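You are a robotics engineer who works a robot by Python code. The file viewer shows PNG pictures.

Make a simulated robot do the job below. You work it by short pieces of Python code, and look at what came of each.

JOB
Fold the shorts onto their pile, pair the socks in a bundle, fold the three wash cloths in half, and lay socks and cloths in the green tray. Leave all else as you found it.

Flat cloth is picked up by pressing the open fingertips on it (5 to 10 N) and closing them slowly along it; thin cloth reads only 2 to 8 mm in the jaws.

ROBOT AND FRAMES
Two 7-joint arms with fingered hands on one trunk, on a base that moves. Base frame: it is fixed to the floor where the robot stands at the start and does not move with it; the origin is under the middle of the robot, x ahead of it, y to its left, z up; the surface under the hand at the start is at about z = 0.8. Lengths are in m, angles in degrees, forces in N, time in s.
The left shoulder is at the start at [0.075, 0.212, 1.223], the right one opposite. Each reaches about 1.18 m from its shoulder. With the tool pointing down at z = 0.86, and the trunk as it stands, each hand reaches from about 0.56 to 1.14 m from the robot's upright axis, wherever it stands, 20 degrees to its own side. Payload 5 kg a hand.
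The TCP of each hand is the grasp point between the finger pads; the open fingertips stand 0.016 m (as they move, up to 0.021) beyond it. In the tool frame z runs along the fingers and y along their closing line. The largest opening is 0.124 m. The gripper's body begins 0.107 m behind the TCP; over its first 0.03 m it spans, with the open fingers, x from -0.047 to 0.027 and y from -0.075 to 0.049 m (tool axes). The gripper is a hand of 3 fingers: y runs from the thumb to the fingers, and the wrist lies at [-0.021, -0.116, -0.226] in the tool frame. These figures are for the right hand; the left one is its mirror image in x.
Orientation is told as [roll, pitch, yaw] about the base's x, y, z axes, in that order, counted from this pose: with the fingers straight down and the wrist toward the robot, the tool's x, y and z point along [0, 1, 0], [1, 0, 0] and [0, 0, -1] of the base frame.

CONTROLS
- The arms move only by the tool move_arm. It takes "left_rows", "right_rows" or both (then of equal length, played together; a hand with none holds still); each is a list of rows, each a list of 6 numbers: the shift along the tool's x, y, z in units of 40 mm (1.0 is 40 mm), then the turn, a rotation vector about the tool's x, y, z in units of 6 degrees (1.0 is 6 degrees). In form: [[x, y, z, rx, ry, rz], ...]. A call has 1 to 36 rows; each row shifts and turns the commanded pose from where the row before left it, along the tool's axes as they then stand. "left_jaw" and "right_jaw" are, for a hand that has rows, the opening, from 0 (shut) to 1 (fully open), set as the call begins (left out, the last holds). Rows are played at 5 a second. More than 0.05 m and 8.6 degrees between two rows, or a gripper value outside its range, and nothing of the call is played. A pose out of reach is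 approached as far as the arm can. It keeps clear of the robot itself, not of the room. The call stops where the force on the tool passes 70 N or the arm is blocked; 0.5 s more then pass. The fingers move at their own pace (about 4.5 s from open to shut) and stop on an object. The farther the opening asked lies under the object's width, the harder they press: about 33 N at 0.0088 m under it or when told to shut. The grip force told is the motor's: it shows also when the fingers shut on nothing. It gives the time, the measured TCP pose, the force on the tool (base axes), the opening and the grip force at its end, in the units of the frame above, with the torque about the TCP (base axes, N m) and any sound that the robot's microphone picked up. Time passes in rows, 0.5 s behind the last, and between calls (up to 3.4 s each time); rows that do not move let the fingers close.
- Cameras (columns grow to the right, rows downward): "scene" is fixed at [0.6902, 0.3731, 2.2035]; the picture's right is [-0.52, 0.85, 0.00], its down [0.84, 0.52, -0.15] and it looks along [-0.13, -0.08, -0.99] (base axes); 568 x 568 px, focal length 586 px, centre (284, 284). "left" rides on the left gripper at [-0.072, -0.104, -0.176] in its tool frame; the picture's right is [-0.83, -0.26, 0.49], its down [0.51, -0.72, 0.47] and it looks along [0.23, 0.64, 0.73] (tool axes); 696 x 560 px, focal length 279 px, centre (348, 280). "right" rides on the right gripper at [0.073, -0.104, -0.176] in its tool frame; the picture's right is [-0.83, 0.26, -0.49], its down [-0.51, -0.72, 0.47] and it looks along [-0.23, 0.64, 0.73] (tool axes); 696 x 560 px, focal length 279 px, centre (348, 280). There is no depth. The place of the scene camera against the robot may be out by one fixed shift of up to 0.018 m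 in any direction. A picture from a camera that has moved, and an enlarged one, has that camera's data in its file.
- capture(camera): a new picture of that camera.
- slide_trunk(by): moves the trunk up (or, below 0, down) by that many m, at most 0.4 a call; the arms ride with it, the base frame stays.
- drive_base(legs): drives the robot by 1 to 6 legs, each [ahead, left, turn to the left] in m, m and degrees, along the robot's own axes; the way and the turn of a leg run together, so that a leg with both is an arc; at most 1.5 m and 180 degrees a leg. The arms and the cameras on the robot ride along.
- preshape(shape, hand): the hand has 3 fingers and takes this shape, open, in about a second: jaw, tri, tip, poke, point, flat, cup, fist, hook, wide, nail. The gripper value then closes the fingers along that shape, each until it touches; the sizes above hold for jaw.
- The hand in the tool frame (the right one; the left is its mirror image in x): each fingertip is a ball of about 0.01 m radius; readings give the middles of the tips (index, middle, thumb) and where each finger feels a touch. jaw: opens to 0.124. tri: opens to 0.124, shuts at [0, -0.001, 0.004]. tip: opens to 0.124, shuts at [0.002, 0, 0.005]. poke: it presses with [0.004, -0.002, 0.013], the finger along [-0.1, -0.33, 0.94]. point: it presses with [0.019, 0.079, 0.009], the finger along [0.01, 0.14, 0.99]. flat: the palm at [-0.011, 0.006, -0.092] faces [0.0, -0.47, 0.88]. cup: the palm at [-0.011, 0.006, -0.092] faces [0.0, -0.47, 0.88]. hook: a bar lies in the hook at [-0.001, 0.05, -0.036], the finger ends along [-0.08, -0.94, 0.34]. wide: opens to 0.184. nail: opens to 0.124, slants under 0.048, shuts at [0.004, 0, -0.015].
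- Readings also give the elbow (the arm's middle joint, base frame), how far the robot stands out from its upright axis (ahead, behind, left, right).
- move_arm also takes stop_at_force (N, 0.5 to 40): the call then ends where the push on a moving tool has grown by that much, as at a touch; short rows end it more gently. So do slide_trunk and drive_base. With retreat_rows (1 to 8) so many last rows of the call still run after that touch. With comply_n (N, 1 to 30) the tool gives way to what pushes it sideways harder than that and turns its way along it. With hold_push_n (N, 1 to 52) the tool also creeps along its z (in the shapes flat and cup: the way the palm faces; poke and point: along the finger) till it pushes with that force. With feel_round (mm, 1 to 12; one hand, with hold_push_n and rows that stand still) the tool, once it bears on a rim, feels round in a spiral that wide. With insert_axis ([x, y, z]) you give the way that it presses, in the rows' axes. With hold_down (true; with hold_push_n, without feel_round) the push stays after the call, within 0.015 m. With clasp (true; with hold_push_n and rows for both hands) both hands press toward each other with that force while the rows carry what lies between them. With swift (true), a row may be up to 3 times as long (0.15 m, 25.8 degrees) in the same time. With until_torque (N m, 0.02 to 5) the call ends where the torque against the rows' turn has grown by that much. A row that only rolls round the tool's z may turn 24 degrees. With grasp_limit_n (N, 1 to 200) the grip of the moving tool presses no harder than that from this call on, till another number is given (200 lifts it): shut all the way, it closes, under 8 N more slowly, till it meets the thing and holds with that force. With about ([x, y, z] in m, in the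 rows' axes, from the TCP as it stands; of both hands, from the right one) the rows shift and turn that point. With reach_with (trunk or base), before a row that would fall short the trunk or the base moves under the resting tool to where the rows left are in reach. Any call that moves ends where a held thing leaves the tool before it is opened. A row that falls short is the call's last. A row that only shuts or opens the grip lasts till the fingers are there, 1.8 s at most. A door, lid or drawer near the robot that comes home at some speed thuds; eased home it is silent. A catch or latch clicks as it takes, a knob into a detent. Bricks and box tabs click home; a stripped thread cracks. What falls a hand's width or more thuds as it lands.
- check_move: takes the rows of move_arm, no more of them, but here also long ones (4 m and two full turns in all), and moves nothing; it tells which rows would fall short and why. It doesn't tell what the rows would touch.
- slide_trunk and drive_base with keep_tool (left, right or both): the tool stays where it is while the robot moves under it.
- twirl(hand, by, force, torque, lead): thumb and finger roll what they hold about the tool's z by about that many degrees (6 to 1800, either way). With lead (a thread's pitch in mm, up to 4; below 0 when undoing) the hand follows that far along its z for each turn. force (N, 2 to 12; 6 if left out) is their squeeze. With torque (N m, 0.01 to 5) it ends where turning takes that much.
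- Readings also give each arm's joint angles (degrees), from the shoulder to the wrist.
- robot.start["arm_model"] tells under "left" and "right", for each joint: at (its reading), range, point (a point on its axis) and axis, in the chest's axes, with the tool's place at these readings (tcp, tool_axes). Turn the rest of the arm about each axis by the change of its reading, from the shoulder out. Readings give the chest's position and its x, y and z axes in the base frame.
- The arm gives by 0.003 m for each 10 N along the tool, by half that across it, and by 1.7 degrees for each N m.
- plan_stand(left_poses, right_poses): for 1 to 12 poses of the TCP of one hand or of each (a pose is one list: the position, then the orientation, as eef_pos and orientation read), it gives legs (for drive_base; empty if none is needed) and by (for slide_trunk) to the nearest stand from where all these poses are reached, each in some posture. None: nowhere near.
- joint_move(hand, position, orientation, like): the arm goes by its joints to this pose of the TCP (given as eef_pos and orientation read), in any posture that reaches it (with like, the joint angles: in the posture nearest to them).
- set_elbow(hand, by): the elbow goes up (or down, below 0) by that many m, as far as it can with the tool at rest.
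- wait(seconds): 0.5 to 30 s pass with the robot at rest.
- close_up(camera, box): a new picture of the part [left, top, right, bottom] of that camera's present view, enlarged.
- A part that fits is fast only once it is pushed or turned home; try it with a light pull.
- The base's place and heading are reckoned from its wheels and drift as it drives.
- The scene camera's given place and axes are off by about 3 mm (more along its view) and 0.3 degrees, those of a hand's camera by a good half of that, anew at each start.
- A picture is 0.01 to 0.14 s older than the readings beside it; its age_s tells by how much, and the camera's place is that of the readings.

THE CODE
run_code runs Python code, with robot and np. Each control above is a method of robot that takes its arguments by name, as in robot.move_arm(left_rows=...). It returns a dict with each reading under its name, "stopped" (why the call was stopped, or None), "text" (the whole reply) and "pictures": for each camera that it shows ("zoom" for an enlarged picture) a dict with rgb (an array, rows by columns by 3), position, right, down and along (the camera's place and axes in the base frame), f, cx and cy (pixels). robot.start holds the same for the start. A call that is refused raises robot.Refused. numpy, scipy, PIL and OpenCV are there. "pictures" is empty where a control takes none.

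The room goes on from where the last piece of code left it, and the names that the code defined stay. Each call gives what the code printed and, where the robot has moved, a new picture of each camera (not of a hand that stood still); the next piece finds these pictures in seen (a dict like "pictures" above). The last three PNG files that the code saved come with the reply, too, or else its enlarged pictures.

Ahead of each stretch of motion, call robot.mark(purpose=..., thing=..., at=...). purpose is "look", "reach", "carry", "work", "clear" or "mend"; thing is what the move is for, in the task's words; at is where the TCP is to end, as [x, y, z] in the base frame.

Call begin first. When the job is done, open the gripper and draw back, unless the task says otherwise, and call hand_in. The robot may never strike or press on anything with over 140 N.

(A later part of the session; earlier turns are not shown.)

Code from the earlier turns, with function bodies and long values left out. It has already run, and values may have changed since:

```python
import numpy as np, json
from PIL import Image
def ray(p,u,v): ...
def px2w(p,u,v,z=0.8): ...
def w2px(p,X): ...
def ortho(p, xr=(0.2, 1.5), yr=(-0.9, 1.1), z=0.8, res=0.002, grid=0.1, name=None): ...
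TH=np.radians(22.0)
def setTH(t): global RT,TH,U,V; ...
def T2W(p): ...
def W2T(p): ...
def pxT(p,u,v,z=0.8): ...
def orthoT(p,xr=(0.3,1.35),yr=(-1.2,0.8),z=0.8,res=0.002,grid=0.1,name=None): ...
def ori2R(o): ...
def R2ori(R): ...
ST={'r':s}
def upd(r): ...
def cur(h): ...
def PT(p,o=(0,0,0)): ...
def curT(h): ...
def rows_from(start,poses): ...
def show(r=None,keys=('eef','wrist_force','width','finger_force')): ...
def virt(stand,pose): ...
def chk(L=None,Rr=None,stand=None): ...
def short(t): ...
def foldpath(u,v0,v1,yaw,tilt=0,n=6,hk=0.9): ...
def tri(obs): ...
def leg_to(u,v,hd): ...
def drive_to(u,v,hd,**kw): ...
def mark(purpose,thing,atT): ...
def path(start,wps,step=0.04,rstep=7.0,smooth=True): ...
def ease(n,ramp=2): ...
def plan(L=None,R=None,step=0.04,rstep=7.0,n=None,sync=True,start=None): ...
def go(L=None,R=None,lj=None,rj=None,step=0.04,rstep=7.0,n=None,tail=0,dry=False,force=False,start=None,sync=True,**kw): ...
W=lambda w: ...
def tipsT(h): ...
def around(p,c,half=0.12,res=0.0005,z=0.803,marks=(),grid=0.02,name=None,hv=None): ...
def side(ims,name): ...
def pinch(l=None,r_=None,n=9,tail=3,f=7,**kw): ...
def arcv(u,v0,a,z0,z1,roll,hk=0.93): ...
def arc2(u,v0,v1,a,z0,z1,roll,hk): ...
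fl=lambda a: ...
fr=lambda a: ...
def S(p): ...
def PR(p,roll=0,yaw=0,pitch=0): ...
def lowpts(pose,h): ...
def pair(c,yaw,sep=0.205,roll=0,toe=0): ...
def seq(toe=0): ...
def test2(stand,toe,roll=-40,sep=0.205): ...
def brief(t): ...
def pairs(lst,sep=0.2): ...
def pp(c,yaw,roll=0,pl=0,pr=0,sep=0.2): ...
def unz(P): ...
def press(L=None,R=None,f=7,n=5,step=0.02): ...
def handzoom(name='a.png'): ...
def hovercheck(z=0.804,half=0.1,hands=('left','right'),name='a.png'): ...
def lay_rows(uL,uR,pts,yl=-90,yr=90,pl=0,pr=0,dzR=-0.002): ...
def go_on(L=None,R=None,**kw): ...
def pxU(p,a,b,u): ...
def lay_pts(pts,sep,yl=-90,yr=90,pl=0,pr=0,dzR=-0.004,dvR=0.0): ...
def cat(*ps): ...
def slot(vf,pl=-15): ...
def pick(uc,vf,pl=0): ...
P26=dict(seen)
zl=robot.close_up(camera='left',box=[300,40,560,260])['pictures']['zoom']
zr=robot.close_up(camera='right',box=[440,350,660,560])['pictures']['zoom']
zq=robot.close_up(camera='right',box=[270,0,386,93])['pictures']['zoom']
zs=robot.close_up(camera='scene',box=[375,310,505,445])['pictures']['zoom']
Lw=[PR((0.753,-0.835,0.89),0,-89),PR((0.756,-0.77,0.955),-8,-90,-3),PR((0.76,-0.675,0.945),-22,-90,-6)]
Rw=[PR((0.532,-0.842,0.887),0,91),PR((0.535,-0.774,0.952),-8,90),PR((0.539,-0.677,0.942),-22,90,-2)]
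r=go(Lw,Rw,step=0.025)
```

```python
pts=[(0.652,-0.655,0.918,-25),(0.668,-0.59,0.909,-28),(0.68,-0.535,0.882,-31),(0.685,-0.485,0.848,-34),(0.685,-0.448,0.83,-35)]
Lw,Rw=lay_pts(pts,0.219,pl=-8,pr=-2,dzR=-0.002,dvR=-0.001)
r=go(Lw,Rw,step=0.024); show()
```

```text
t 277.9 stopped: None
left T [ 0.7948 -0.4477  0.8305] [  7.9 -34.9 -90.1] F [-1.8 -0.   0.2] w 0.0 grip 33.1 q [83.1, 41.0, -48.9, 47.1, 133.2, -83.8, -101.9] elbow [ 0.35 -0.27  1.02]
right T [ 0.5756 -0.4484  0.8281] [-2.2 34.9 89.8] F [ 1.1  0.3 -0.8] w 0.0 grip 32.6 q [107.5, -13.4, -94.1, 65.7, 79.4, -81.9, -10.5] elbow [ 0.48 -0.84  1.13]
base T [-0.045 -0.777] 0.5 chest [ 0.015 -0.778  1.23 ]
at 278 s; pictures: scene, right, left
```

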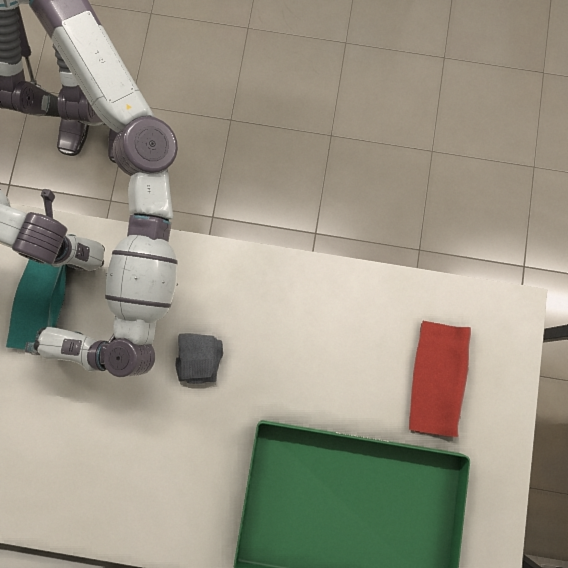

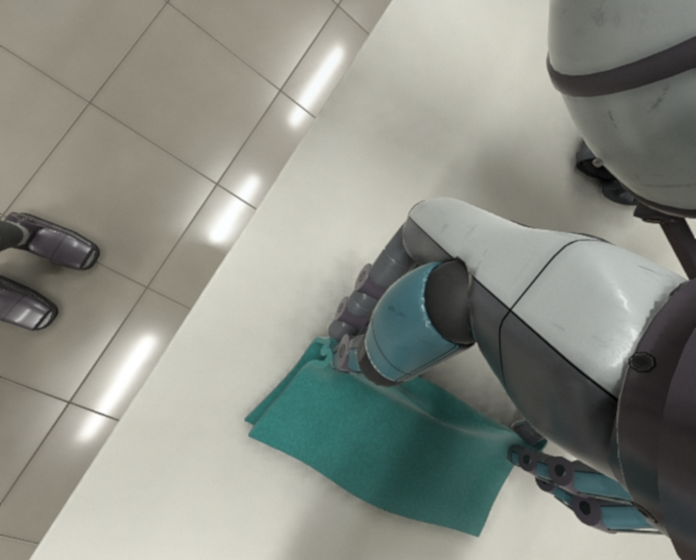

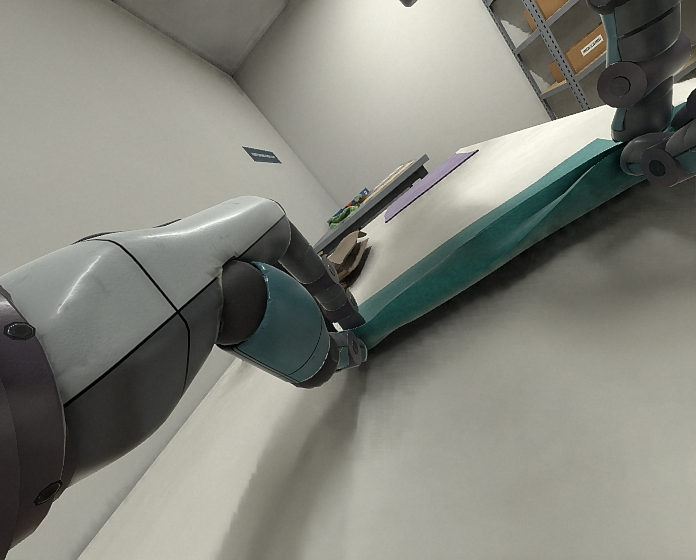

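```python
mark('clear','teal wash cloth',(0.77,-0.5,0.95))
Lw,Rw=lay_pts([(0.685,-0.447,0.833,-35)],0.219,pl=-8,pr=-2,dzR=-0.002)
r=go(Lw,Rw,lj=W(0.034),rj=W(0.034),n=4,tail=3)
mark('reach','purple wash cloth',(0.758,-1.133,0.818))
Lw=[PR((0.79,-0.428,0.868),-30,-90,-8),PR((0.775,-0.50,0.945),-15,-90,-4),PR((0.76,-0.85,0.96),0,-90),PR((0.758,-1.09,0.91),0,-90),PR((0.758,-1.135,0.86),0,-90)]
Rw=[PR((0.574,-0.428,0.866),-30,90,-2),PR((0.56,-0.51,0.943),-15,90),PR((0.545,-0.86,0.958),0,90),PR((0.541,-1.09,0.908),0,90),PR((0.54,-1.131,0.858),0,90)]
r=go_on(Lw,Rw,lj=W(0.05),rj=W(0.05),step=0.04); show()
hovercheck(half=0.16)
```

```text
t 285.2 stopped: None
left T [ 0.7615 -1.1355  0.8621] [  0.1  -0.1 -89.6] F [0.1 0.1 0.2] w 0.0478 grip 0.1 q [106.1, -11.6, -84.1, 40.9, 101.4, -58.0, -46.0] elbow [ 0.48 -0.69  1.13]
right T [ 0.5432 -1.1314  0.8607] [ 0.4  0.2 90.4] F [ 0.2 -0.1  0.1] w 0.0468 grip 0.1 q [85.6, 75.2, -68.0, 106.9, 113.7, -66.4, -68.5] elbow [ 0.18 -1.44  1.15]
base T [-0.045 -0.777] 0.5 chest [ 0.014 -0.779  1.231]
at 285 s; pictures: scene, right, left, a.png
```

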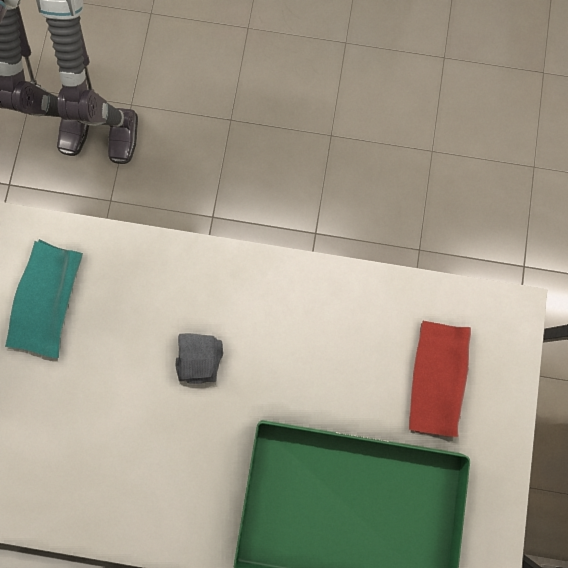

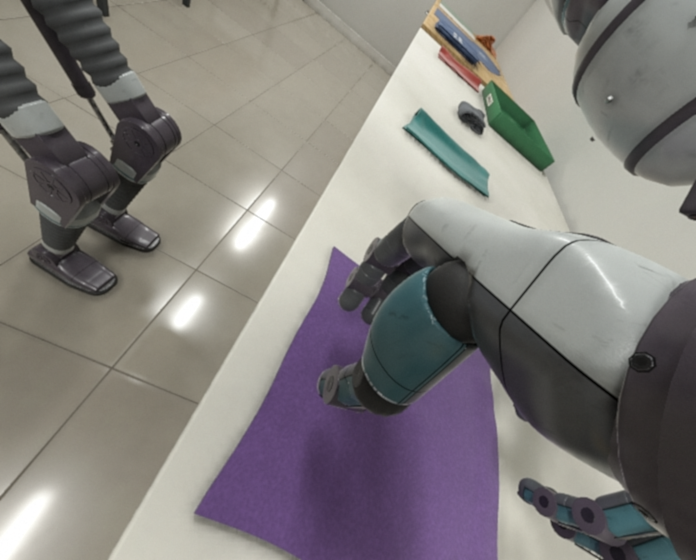

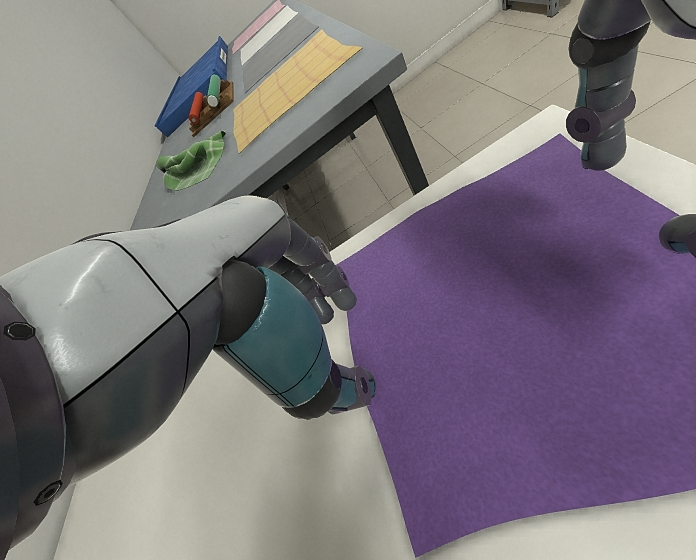

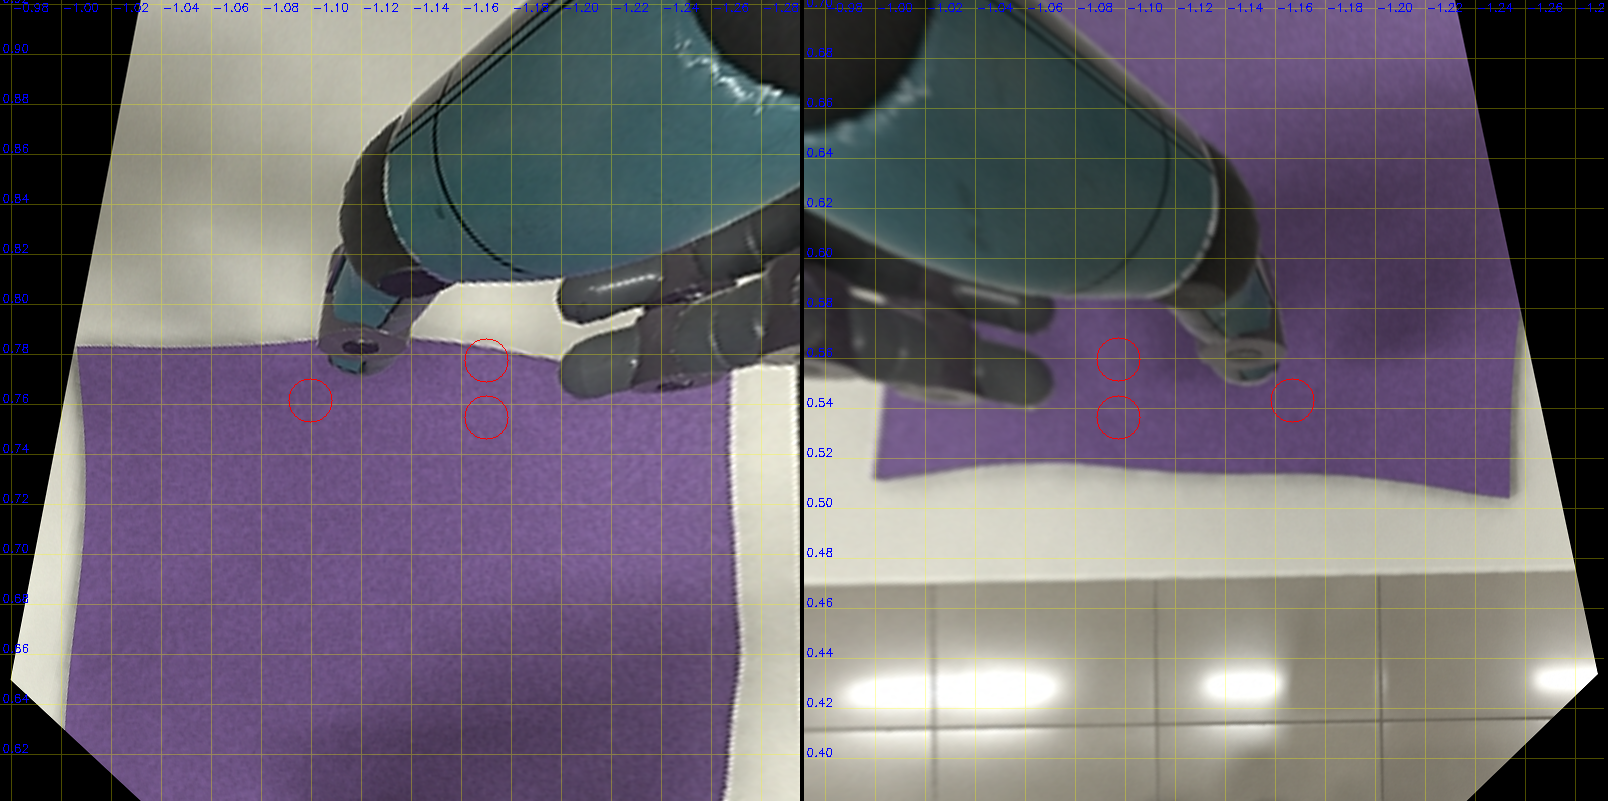

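```python
zr=robot.close_up(camera='right',box=[390,100,506,205])['pictures']['zoom']
zs=robot.close_up(camera='scene',box=[0,232,135,367])['pictures']['zoom']; TEAL_S=zs
side([zr['rgb'],zs['rgb']],'a.png')
```

```text
at 285 s; pictures: a.png
```

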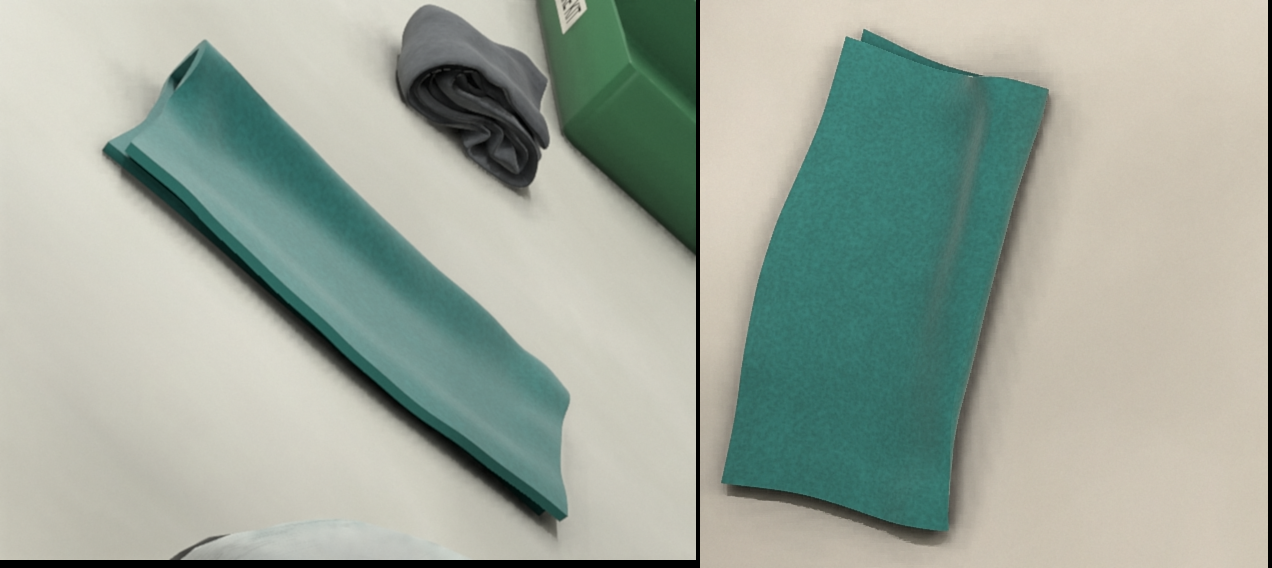

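```python
r=press([PR((0.757,-1.141,0.825),0,-91)],[PR((0.536,-1.132,0.822),0,89)],n=5,step=0.025)
r=pinch(0,0,n=9,tail=3); show(); print(r['left_fingertips'],r['right_fingertips'])
mark('work','purple wash cloth',(0.83,0.2,0.83))
Lw=[PR((0.757,-1.136,0.90),0,-91),PR((0.745,-1.08,0.985),-5,-88),PR((0.72,-1.0,0.995),-10,-84,-3)]
Rw=[PR((0.536,-1.13,0.897),0,89),PR((0.525,-1.087,0.982),-5,92),PR((0.501,-1.023,0.992),-10,96)]
r=go(Lw,Rw,step=0.028); show()
purL=lay_pts([(0.69,-0.02,0.94,-22),(0.70,0.06,0.91,-28),(0.715,0.2,0.83,-35),(0.715,0.22,0.9,-20)],0.22,pl=-8)
for st in [(0.18,0.15,-10),(0.18,0.17,-8),(0.17,0.15,-5),(0.19,0.2,-10),(0.2,0.12,-5)]:
    print(st)
    for nm,p in dict(lay=purL,slot1=slot(0.255),slot2=slot(0.36),slot3=slot(0.465),red=pick(0.715,0.5),purple2=pick(0.715,0.22),teal=pick(0.685,-0.43)).items():
        t=brief(short(chk(*p,stand=st)))
        if 'every row' not in t: print('   ',nm,t[:200])
```

```text
t 292.8 stopped: None
left T [ 0.7564 -1.1415  0.8186] [  0.   -0.3 -90.9] F [ 0.3 -1.   6.9] w 0.0 grip 32.7 q [102.6, -14.1, -82.9, 36.1, 100.3, -57.5, -51.0] elbow [ 0.47 -0.71  1.1 ]
right T [ 0.5368 -1.1317  0.8158] [-0.4  0.1 88.9] F [2.8 0.4 6.8] w 0.0 grip 32.7 q [81.3, 75.1, -68.6, 106.5, 112.0, -61.3, -70.1] elbow [ 0.17 -1.44  1.14]
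base T [-0.045 -0.777] 0.5 chest [ 0.014 -0.778  1.231]
>> left_mean force: [0.34, -1.1, 7.15]
>> right_mean force: [2.86, 0.77, 6.8]
[[-0.0103, 0.0051, 0.0056], [0.0167, 0.0027, 0.0039], [-0.0002, -0.0154, 0.0038]] [[0.0082, 0.0057, 0.0042], [-0.0136, 0.0063, 0.0047], [0.0002, -0.0149, 0.0031]]
t 295.8 stopped: None
left T [ 0.7207 -1.001   0.9915] [  2.1  -9.8 -84.1] F [-1.2 -0.4  0. ] w 0.0 grip 33.1 q [110.9, 15.9, -81.8, 81.7, 98.2, -50.6, -25.6] elbow [ 0.5  -0.47  1.16]
right T [ 0.5014 -1.0235  0.9884] [ 1.1  9.8 96. ] F [ 1.3  0.3 -0.1] w 0.0 grip 33.1 q [97.5, 67.7, -63.9, 121.6, 106.0, -80.3, -43.2] elbow [ 0.24 -1.42  1.16]
base T [-0.045 -0.777] 0.5 chest [ 0.015 -0.779  1.23 ]
(0.18, 0.15, -10)
(0.18, 0.17, -8)
(0.17, 0.15, -5)
    teal left hand would fall short: row 2 (row 2: joint 2 at its end (1 is at the shoulder); short by 0.02 m and 0.0 degrees
(0.19, 0.2, -10)
    teal left hand would fall short: row 2 (row 2: joint 2 at its end (1 is at the shoulder); short by 0.047 m and 0.0 degrees
(0.2, 0.12, -5)
    lay right hand would fall short: row 1 (row 1: joint 4 at its end (1 is at the shoulder); short by 0.01 m and 1.0 degrees
at 297 s; pictures: scene, right, left
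```

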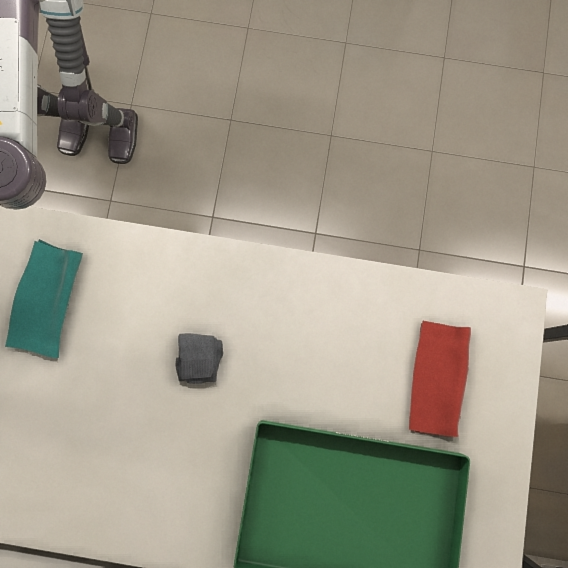

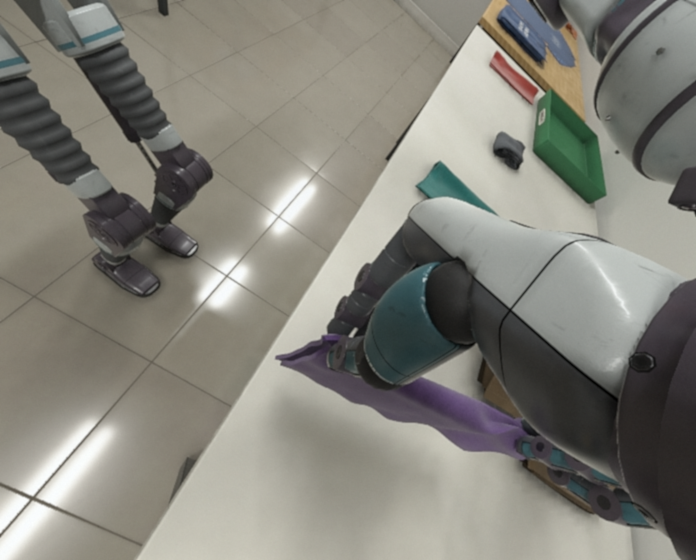

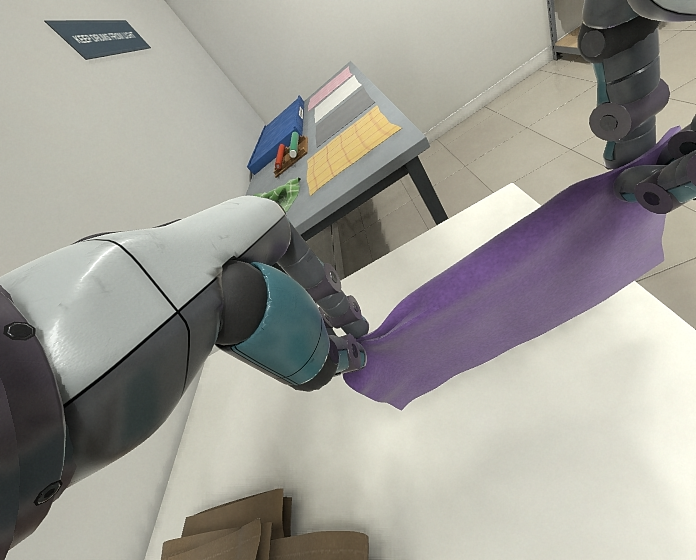

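```python
zl=robot.close_up(camera='left',box=[220,460,390,560])['pictures']['zoom']
zr=robot.close_up(camera='right',box=[450,340,620,530])['pictures']['zoom']
side([zl['rgb'],zr['rgb']],'a.png')
```

```text
at 298 s; pictures: a.png
```

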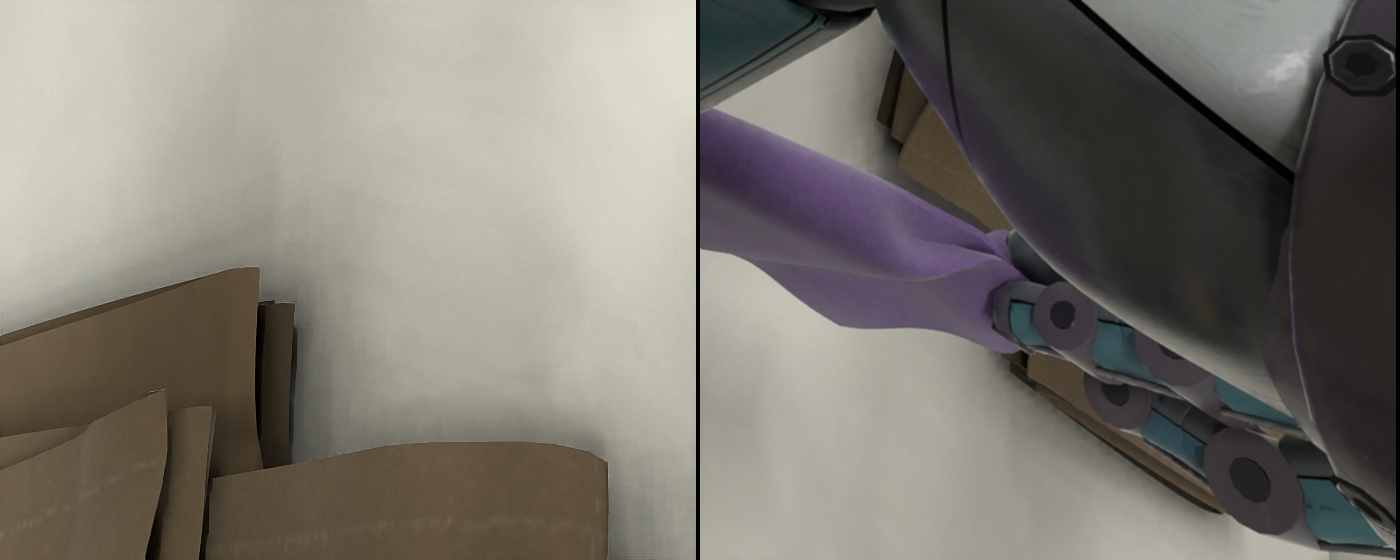

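```python
p=P26['right']
f=lambda x,y:(419.5+x/2.667,350+y/2.667)
print('my upper leg edge')
for (x,y),u in zip([(155,80),(175,160),(200,240),(235,320),(243,400),(248,467)],[0.83,0.826,0.821,0.816,0.817,0.82]):
    print(pxU(p,*f(x,y),u+0.004))
print('pile top shorts, lower leg edge',[pxU(p,*f(x,y),u+0.004) for (x,y),u in zip([(150,200),(190,330),(220,412)],[0.823,0.817,0.813])])
print('pile bottom',[pxU(p,*f(x,y),u+0.004) for (x,y),u in zip([(140,230),(180,372)],[0.82,0.813])])
print('pile upper leg corner',pxU(p,*f(240,403),0.836))
```

```text
my upper leg edge
[ 0.834 -0.739  0.83 ]
[ 0.83  -0.779  0.827]
[ 0.825 -0.815  0.828]
[ 0.82  -0.848  0.835]
[ 0.821 -0.879  0.823]
[ 0.824 -0.906  0.811]
pile top shorts, lower leg edge [array([ 0.827, -0.796,  0.806]), array([ 0.821, -0.853,  0.808]), array([ 0.817, -0.884,  0.812])]
pile bottom [array([ 0.824, -0.809,  0.795]), array([ 0.817, -0.869,  0.797])]
pile upper leg corner [ 0.836 -0.886  0.81 ]
at 298 s; pictures: none, as the robot has not moved
```

```python
def legs_to(targets):
    x,y,h=ST['r']['robot x, y, heading']; p=np.array([x,y]); out=[]
    for u,v,hd in targets:
        q=T2W([u,v,0])[:2]; dh=hd+np.degrees(TH)-h
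        a=np.radians(h+dh/2); k=np.sinc(np.radians(dh)/2/np.pi)
        l=np.array([[np.cos(a),np.sin(a)],[-np.sin(a),np.cos(a)]])@(q-p)/k
        out.append([float(l[0]),float(l[1]),float(dh)]); p=q; h+=dh
    return out
mark('carry','purple wash cloth',(0.83,0.2,0.83))
r=upd(robot.drive_base(legs=legs_to([(0.18,0.175,-9.5)]))); show()
```

```text
t 306.3 stopped: None
left T [ 0.9007 -0.1925  0.9917] [  2.   -9.9 -93.8] F [-1.2  0.  -0.1] w 0.0 grip 33.2 q [110.9, 16.0, -81.8, 81.8, 98.2, -50.6, -25.5] elbow [0.77 0.37 1.16]
right T [ 0.6807 -0.1787  0.9884] [ 1.2  9.8 86.2] F [ 1.2  0.1 -0.1] w 0.0 grip 32.9 q [97.4, 67.8, -63.9, 121.7, 106.0, -80.3, -43.3] elbow [ 0.36 -0.53  1.16]
base T [0.185 0.151] -9.5 chest [0.243 0.145 1.23 ]
at 306 s; pictures: scene, right, left
```

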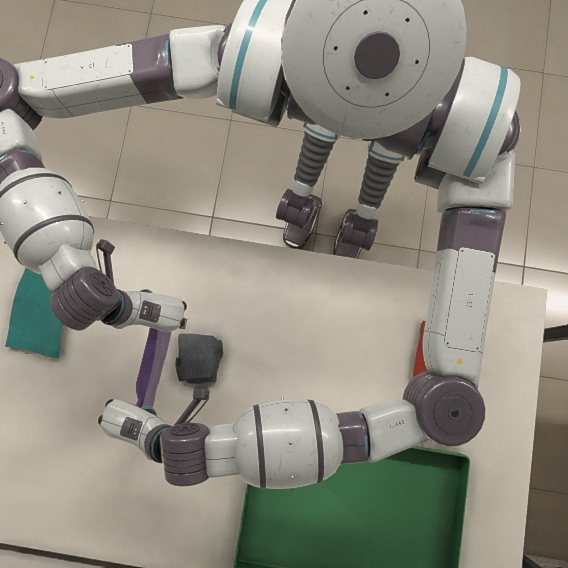

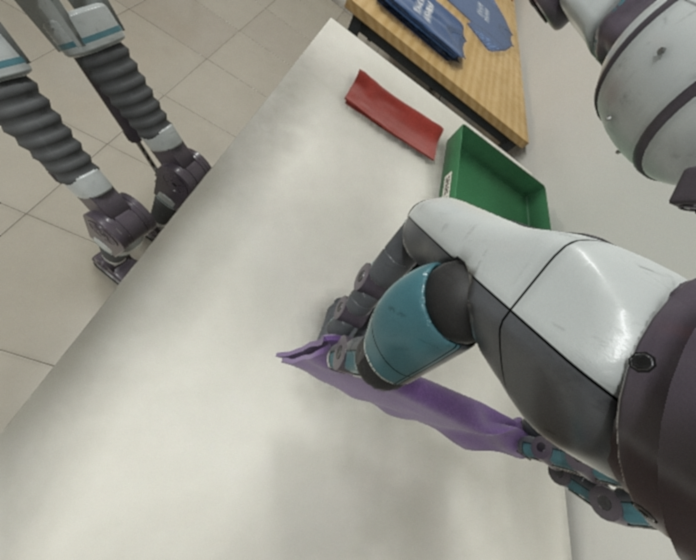

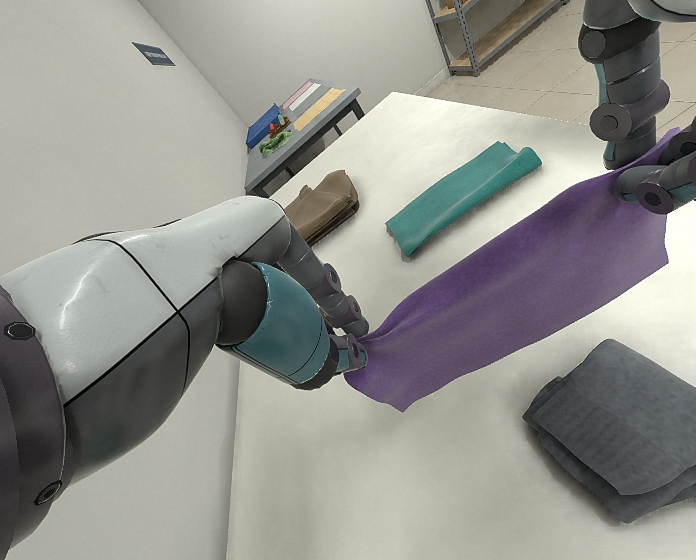

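```python
P28=dict(seen)
zr=robot.close_up(camera='right',box=[330,50,560,240])['pictures']['zoom']
zl=robot.close_up(camera='left',box=[370,120,560,275])['pictures']['zoom']
def raw(p): return p
sc=seen['scene']
a=orthoT(zr,xr=(0.54,1.26),yr=(0.0,0.6),res=0.0012,grid=0.05,z=0.804)
b=orthoT(S(P26['scene']),xr=(0.54,1.26),yr=(0.0,0.6),res=0.0012,grid=0.05,z=0.804)
side([a,b],'a.png')
side([orthoT(p,xr=(0.52,0.86),yr=(-0.65,-0.38),res=0.0007,grid=0.02,z=0.808) for p in (zl,S(TEAL_S))],'b.png')
Image.fromarray(zr['rgb']).save('c.png')
```

```text
at 309 s; pictures: a.png, b.png, c.png
```

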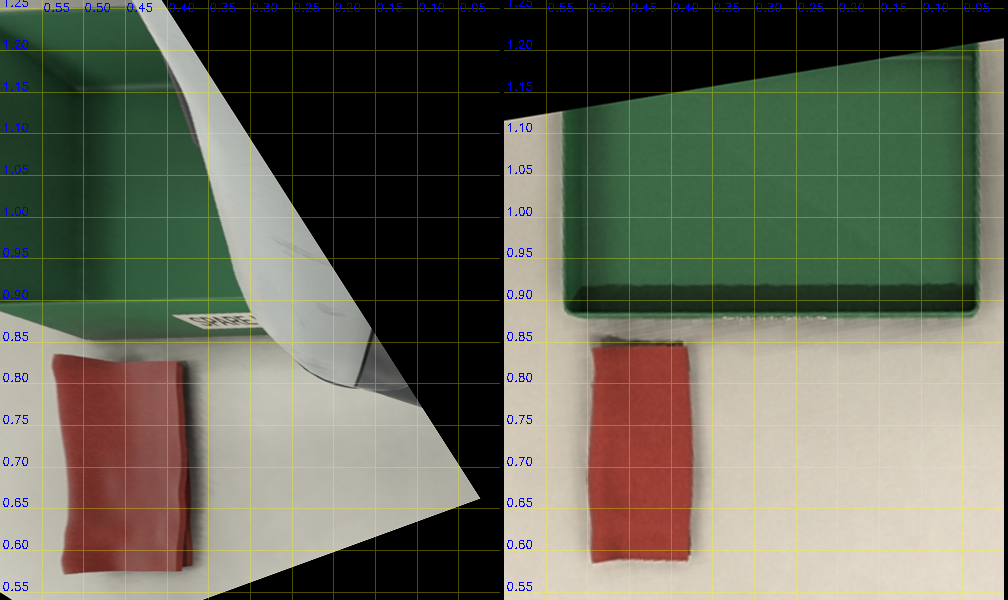

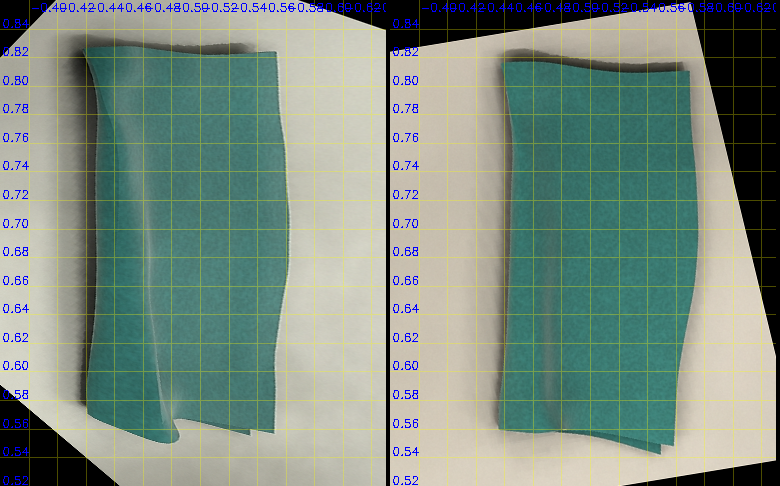

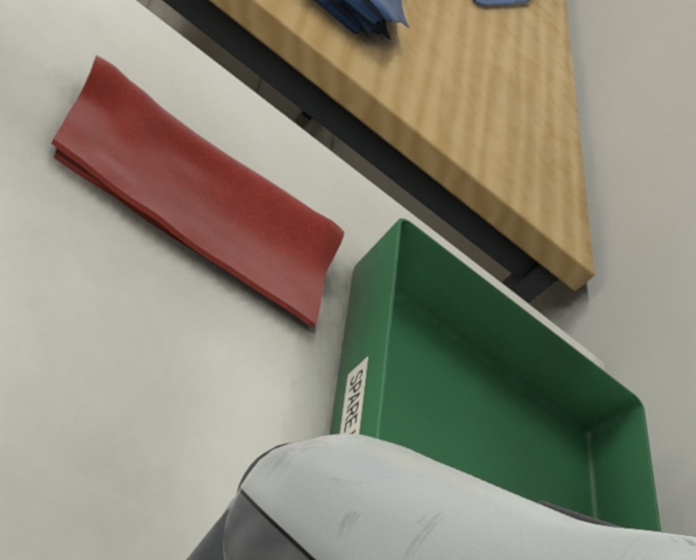

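```python
pts=[(0.745,-0.11,0.995,-14),(0.70,-0.03,0.975,-21),(0.688,0.01,0.916,-25),(0.695,0.075,0.907,-28),(0.70,0.13,0.88,-31),(0.70,0.18,0.848,-34),(0.70,0.217,0.83,-35)]
Lw,Rw=lay_pts(pts[:3],0.22,pl=-6,pr=-1,dzR=-0.003)
r=go(Lw,Rw,step=0.028); show()
```

```text
t 311.9 stopped: None
left T [0.7976 0.0095 0.9159] [  6. -25. -90.] F [-1.6 -0.1 -0.1] w 0.0 grip 33.0 q [97.1, 49.0, -83.4, 117.2, 88.1, -26.5, -23.2] elbow [0.66 0.63 1.1 ]
right T [0.5779 0.0095 0.9128] [-1.  24.9 89.8] F [ 1.3  0.2 -0.6] w 0.0 grip 33.6 q [97.7, 44.7, -77.4, 140.6, 79.2, -87.7, -6.3] elbow [ 0.51 -0.43  1.1 ]
base T [0.185 0.151] -9.5 chest [0.242 0.144 1.231]
at 312 s; pictures: scene, right, left
```

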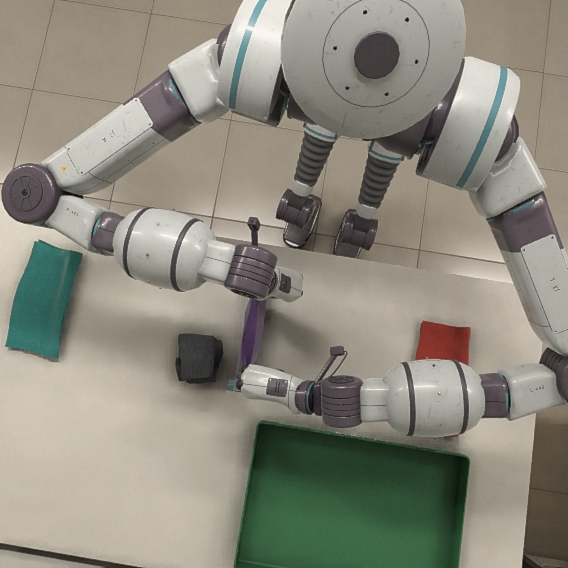

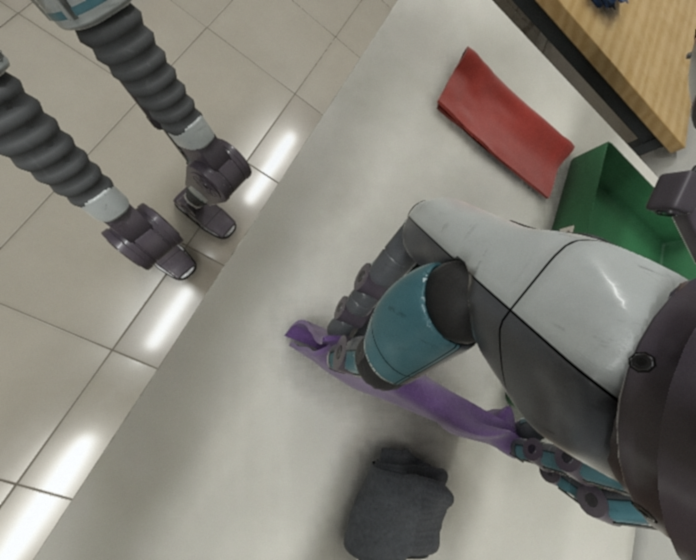

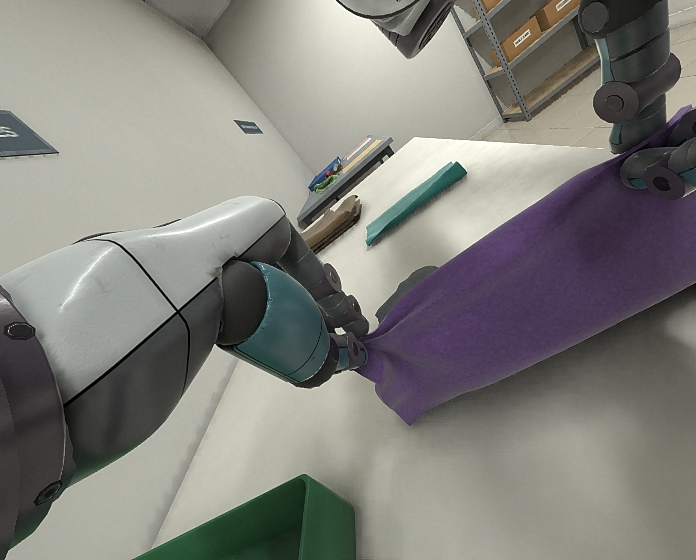

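```python
pts2=[(0.70,0.08,0.912,-28),(0.705,0.135,0.884,-31),(0.705,0.185,0.85,-34),(0.705,0.225,0.83,-35)]
Lw,Rw=lay_pts(pts2,0.22,pl=-6,pr=-1,dzR=-0.003)
r=go(Lw,Rw,step=0.024); show()
```

```text
t 315.2 stopped: None
left T [0.8143 0.2258 0.831 ] [  6.2 -34.7 -90.2] F [-2.5  0.   0.1] w 0.0 grip 33.0 q [63.9, 66.6, -57.7, 109.0, 140.3, -36.0, -90.3] elbow [0.5  0.75 1.06]
right T [0.5937 0.2244 0.8264] [-1.1 35.2 90. ] F [ 2.   0.2 -0.9] w 0.0 grip 33.3 q [96.1, 9.2, -91.0, 119.6, 67.2, -95.2, 9.2] elbow [ 0.65 -0.18  1.04]
base T [0.184 0.151] -9.5 chest [0.242 0.144 1.231]
at 315 s; pictures: scene, right, left
```

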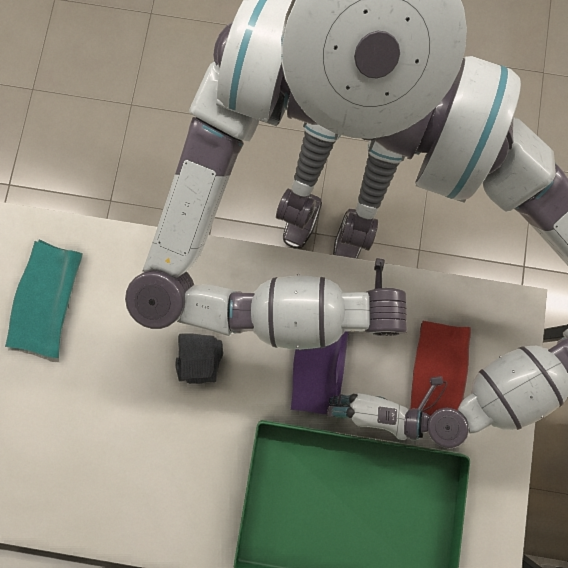

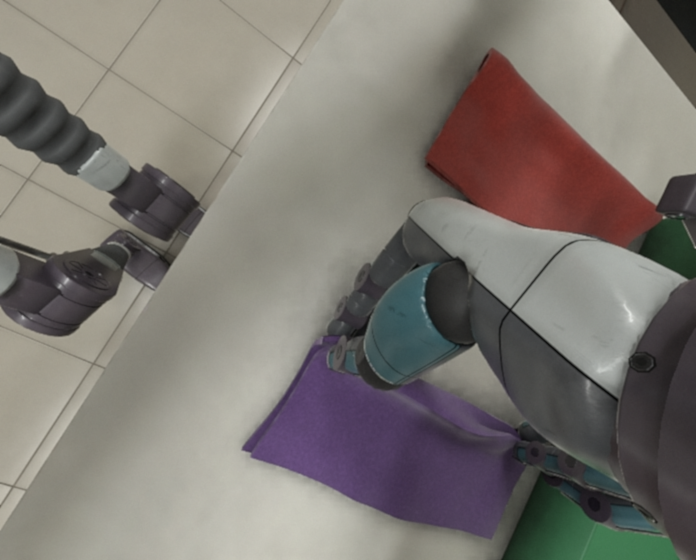

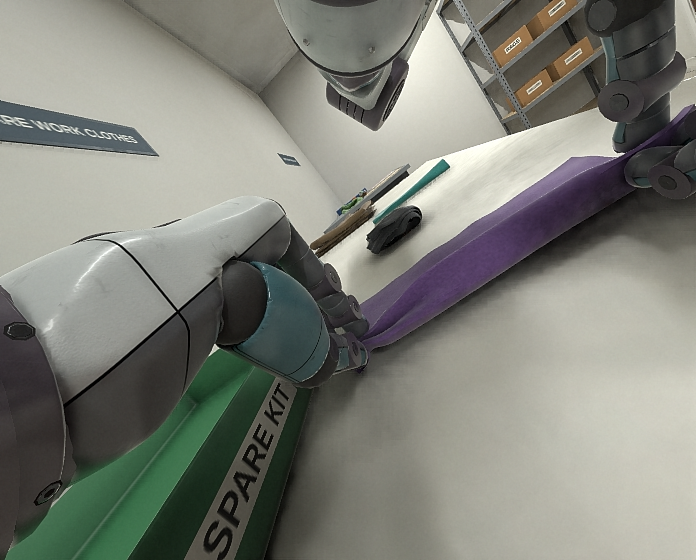

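```python
mark('clear','purple wash cloth',(0.80,0.33,0.98))
Lw,Rw=lay_pts([(0.705,0.226,0.833,-35)],0.22,pl=-6,pr=-1,dzR=-0.003)
r=go(Lw,Rw,lj=W(0.034),rj=W(0.034),n=4,tail=3)
Lw=[PR((0.81,0.246,0.87),-30,-90,-6),PR((0.80,0.29,0.95),-12,-88,-3),PR((0.80,0.33,0.98),0,-85)]
Rw=[PR((0.593,0.245,0.866),-30,90,-1),PR((0.62,0.16,0.94),-12,90),PR((0.70,0.0,0.94),0,90)]
r=go_on(Lw,Rw,step=0.035)
zr=robot.close_up(camera='right',box=[230,150,460,330])['pictures']['zoom']; Image.fromarray(zr['rgb']).save('b.png')
zs=robot.close_up(camera='scene',box=[260,290,400,430])['pictures']['zoom']; PURP_S=zs; Image.fromarray(zs['rgb']).save('a.png'); show()
```

```text
t 319.6 stopped: None
left T [0.7998 0.3293 0.9804] [  0.2   0.  -84.9] F [ 0.1 -0.1  0. ] w 0.0348 grip 0.1 q [93.9, 74.9, -63.8, 119.7, 106.6, -64.0, -36.5] elbow [0.51 0.77 1.17]
right T [ 7.008e-01 -6.000e-04  9.389e-01] [ 0.2 -0.4 89.9] F [0.1 0.1 0. ] w 0.0358 grip 0.0 q [87.2, 50.2, -60.2, 123.0, 96.4, -72.8, -33.7] elbow [ 0.46 -0.46  1.06]
base T [0.184 0.151] -9.5 chest [0.242 0.144 1.23 ]
at 320 s; pictures: scene, right, left, b.png, a.png
```

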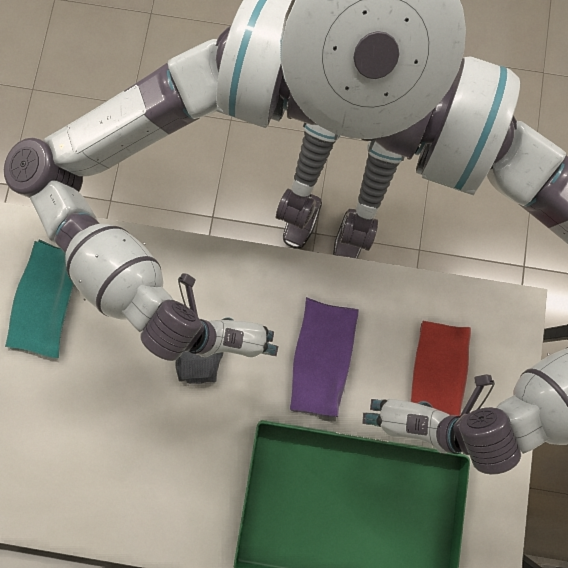

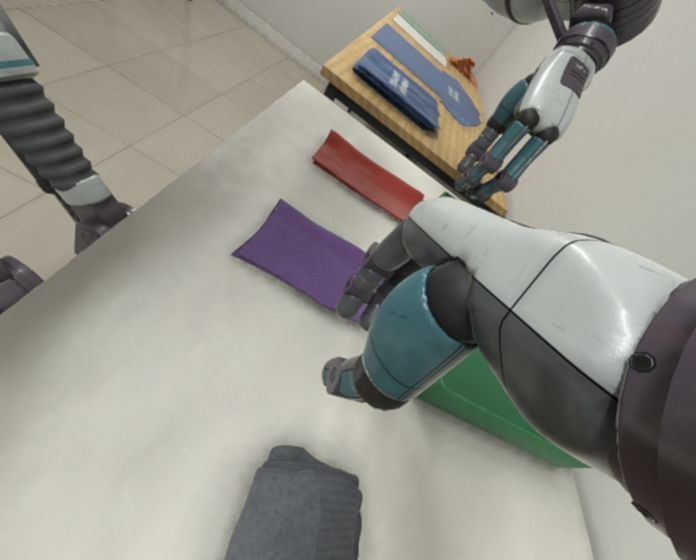

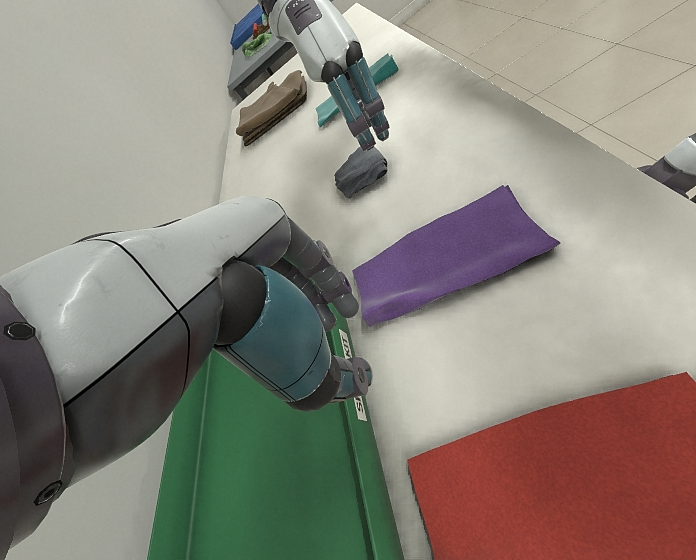

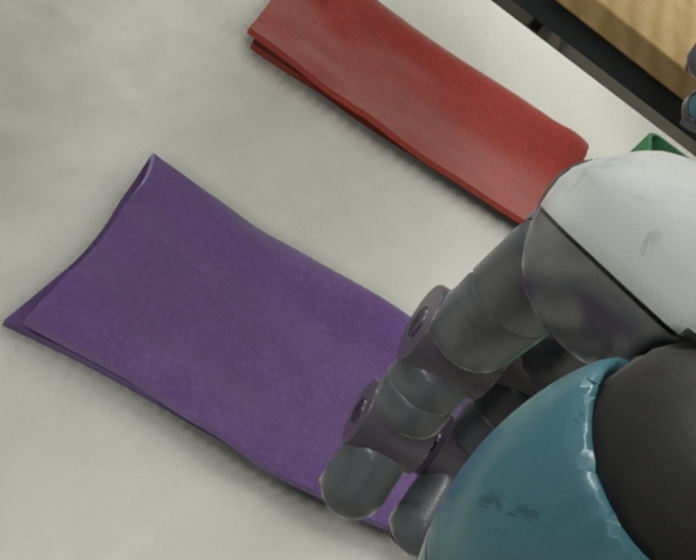

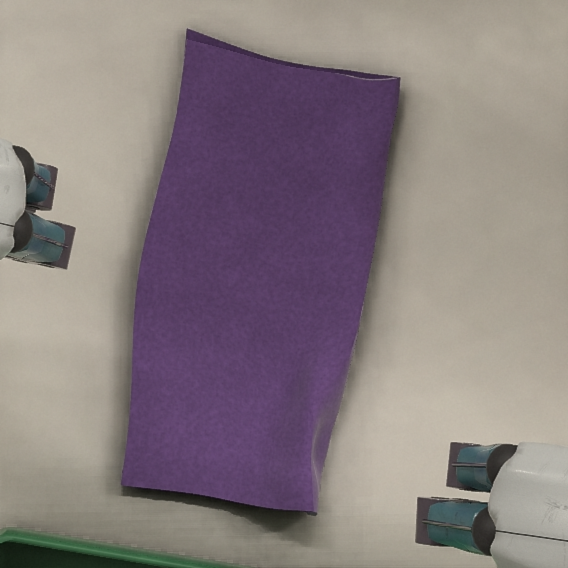

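```python
P29=dict(seen); L_,R_=P29['left'],P29['right']
OFF=np.array([-0.011,0.0,0.0])
ims=[orthoT(p,xr=(0.54,0.95),yr=(-0.22,0.55),res=0.0011,grid=0.05,z=0.807) for p in (L_,R_,S(P26['scene']),S(P29['scene']))]
Image.fromarray(np.vstack([np.hstack(ims[:2]),np.hstack(ims[2:])])).save('a.png')
print('purple near open corner: R',pxT(R_,231.5,254,0.803),'L',pxT(L_,506,185,0.805),'S',pxT(S(PURP_S),187,29,0.803))
print('purple near fold corner: R',pxT(R_,281,199.5,0.81),'L',pxT(L_,560,243,0.81),'S',pxT(S(PURP_S),400,78,0.81))
print('purple far open corner: L',pxT(L_,353,269.5,0.808),'S',pxT(S(PURP_S),122,486,0.808))
```

```text
purple near open corner: R [0.57099451 0.10696727 0.803     ] L [0.57763187 0.10817017 0.805     ] S [0.57886611 0.10872644 0.803     ]
purple near fold corner: R [0.57898864 0.23488072 0.81      ] L [0.58113955 0.2354286  0.81      ] S [0.58813381 0.23689929 0.81      ]
purple far open corner: L [0.84284618 0.11672114 0.808     ] S [0.84702743 0.11338048 0.808     ]
at 320 s; pictures: a.png
```

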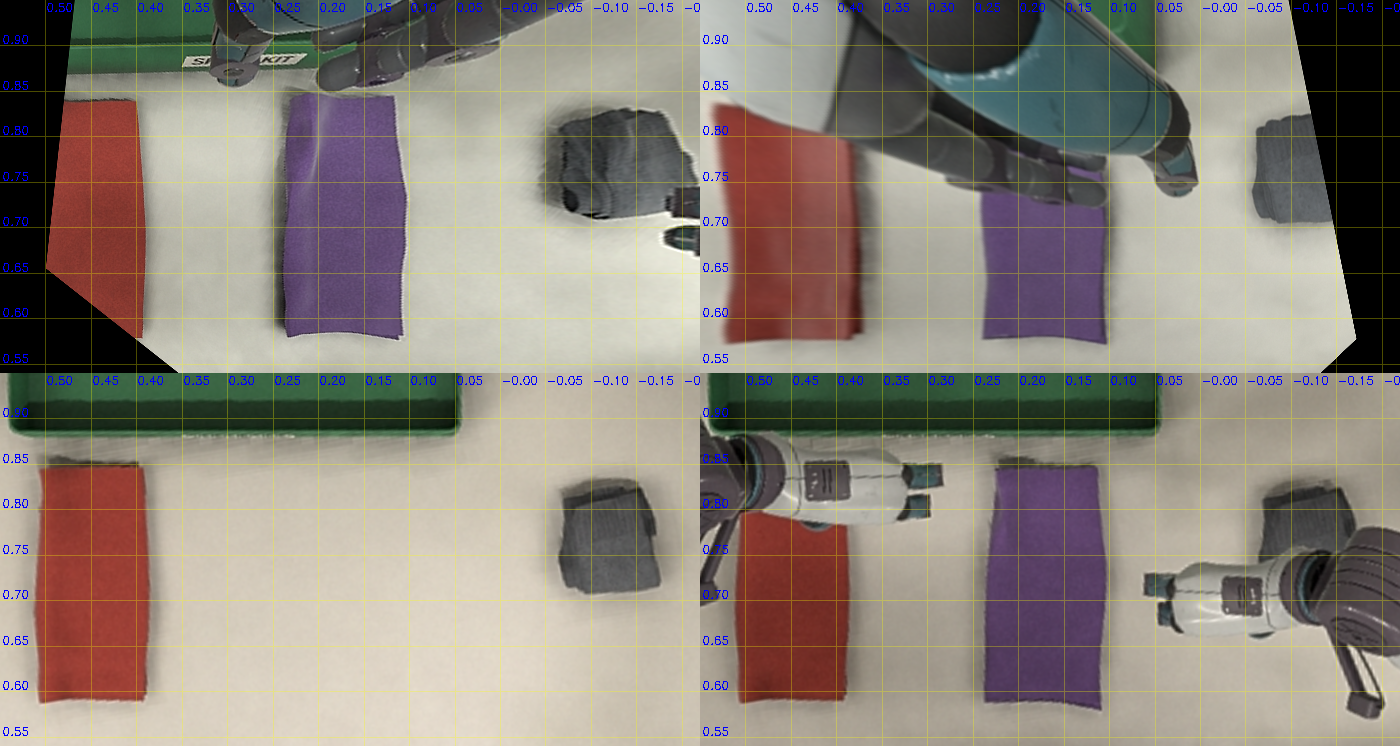

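```python
OFF=np.array([-0.015,0.001,0.0])
mark('reach','socks',(0.762,-0.108,0.818))
r=go(None,[PR((0.75,-0.085,0.905),0,90),PR((0.762,-0.108,0.872),0,90)],rj=1.0,n=14,tail=1); show()
hovercheck(z=0.82,half=0.12,hands=('right',))
```

```text
t 322.7 stopped: None
left T [0.7997 0.3294 0.9803] [  0.2   0.  -84.9] F [-0.1 -0.4 -0.2] w 0.0348 grip 0.1 q [93.8, 74.9, -63.8, 119.7, 106.6, -64.0, -36.6] elbow [0.51 0.77 1.17]
right T [ 0.7627 -0.1079  0.8727] [ 0.3  0.1 90. ] F [ 0.2 -0.1  0.3] w 0.1174 grip 0.0 q [82.8, 54.0, -59.3, 109.0, 100.3, -73.9, -53.3] elbow [ 0.42 -0.47  1.06]
base T [0.185 0.151] -9.5 chest [0.242 0.144 1.231]
at 323 s; pictures: scene, right, a.png
```

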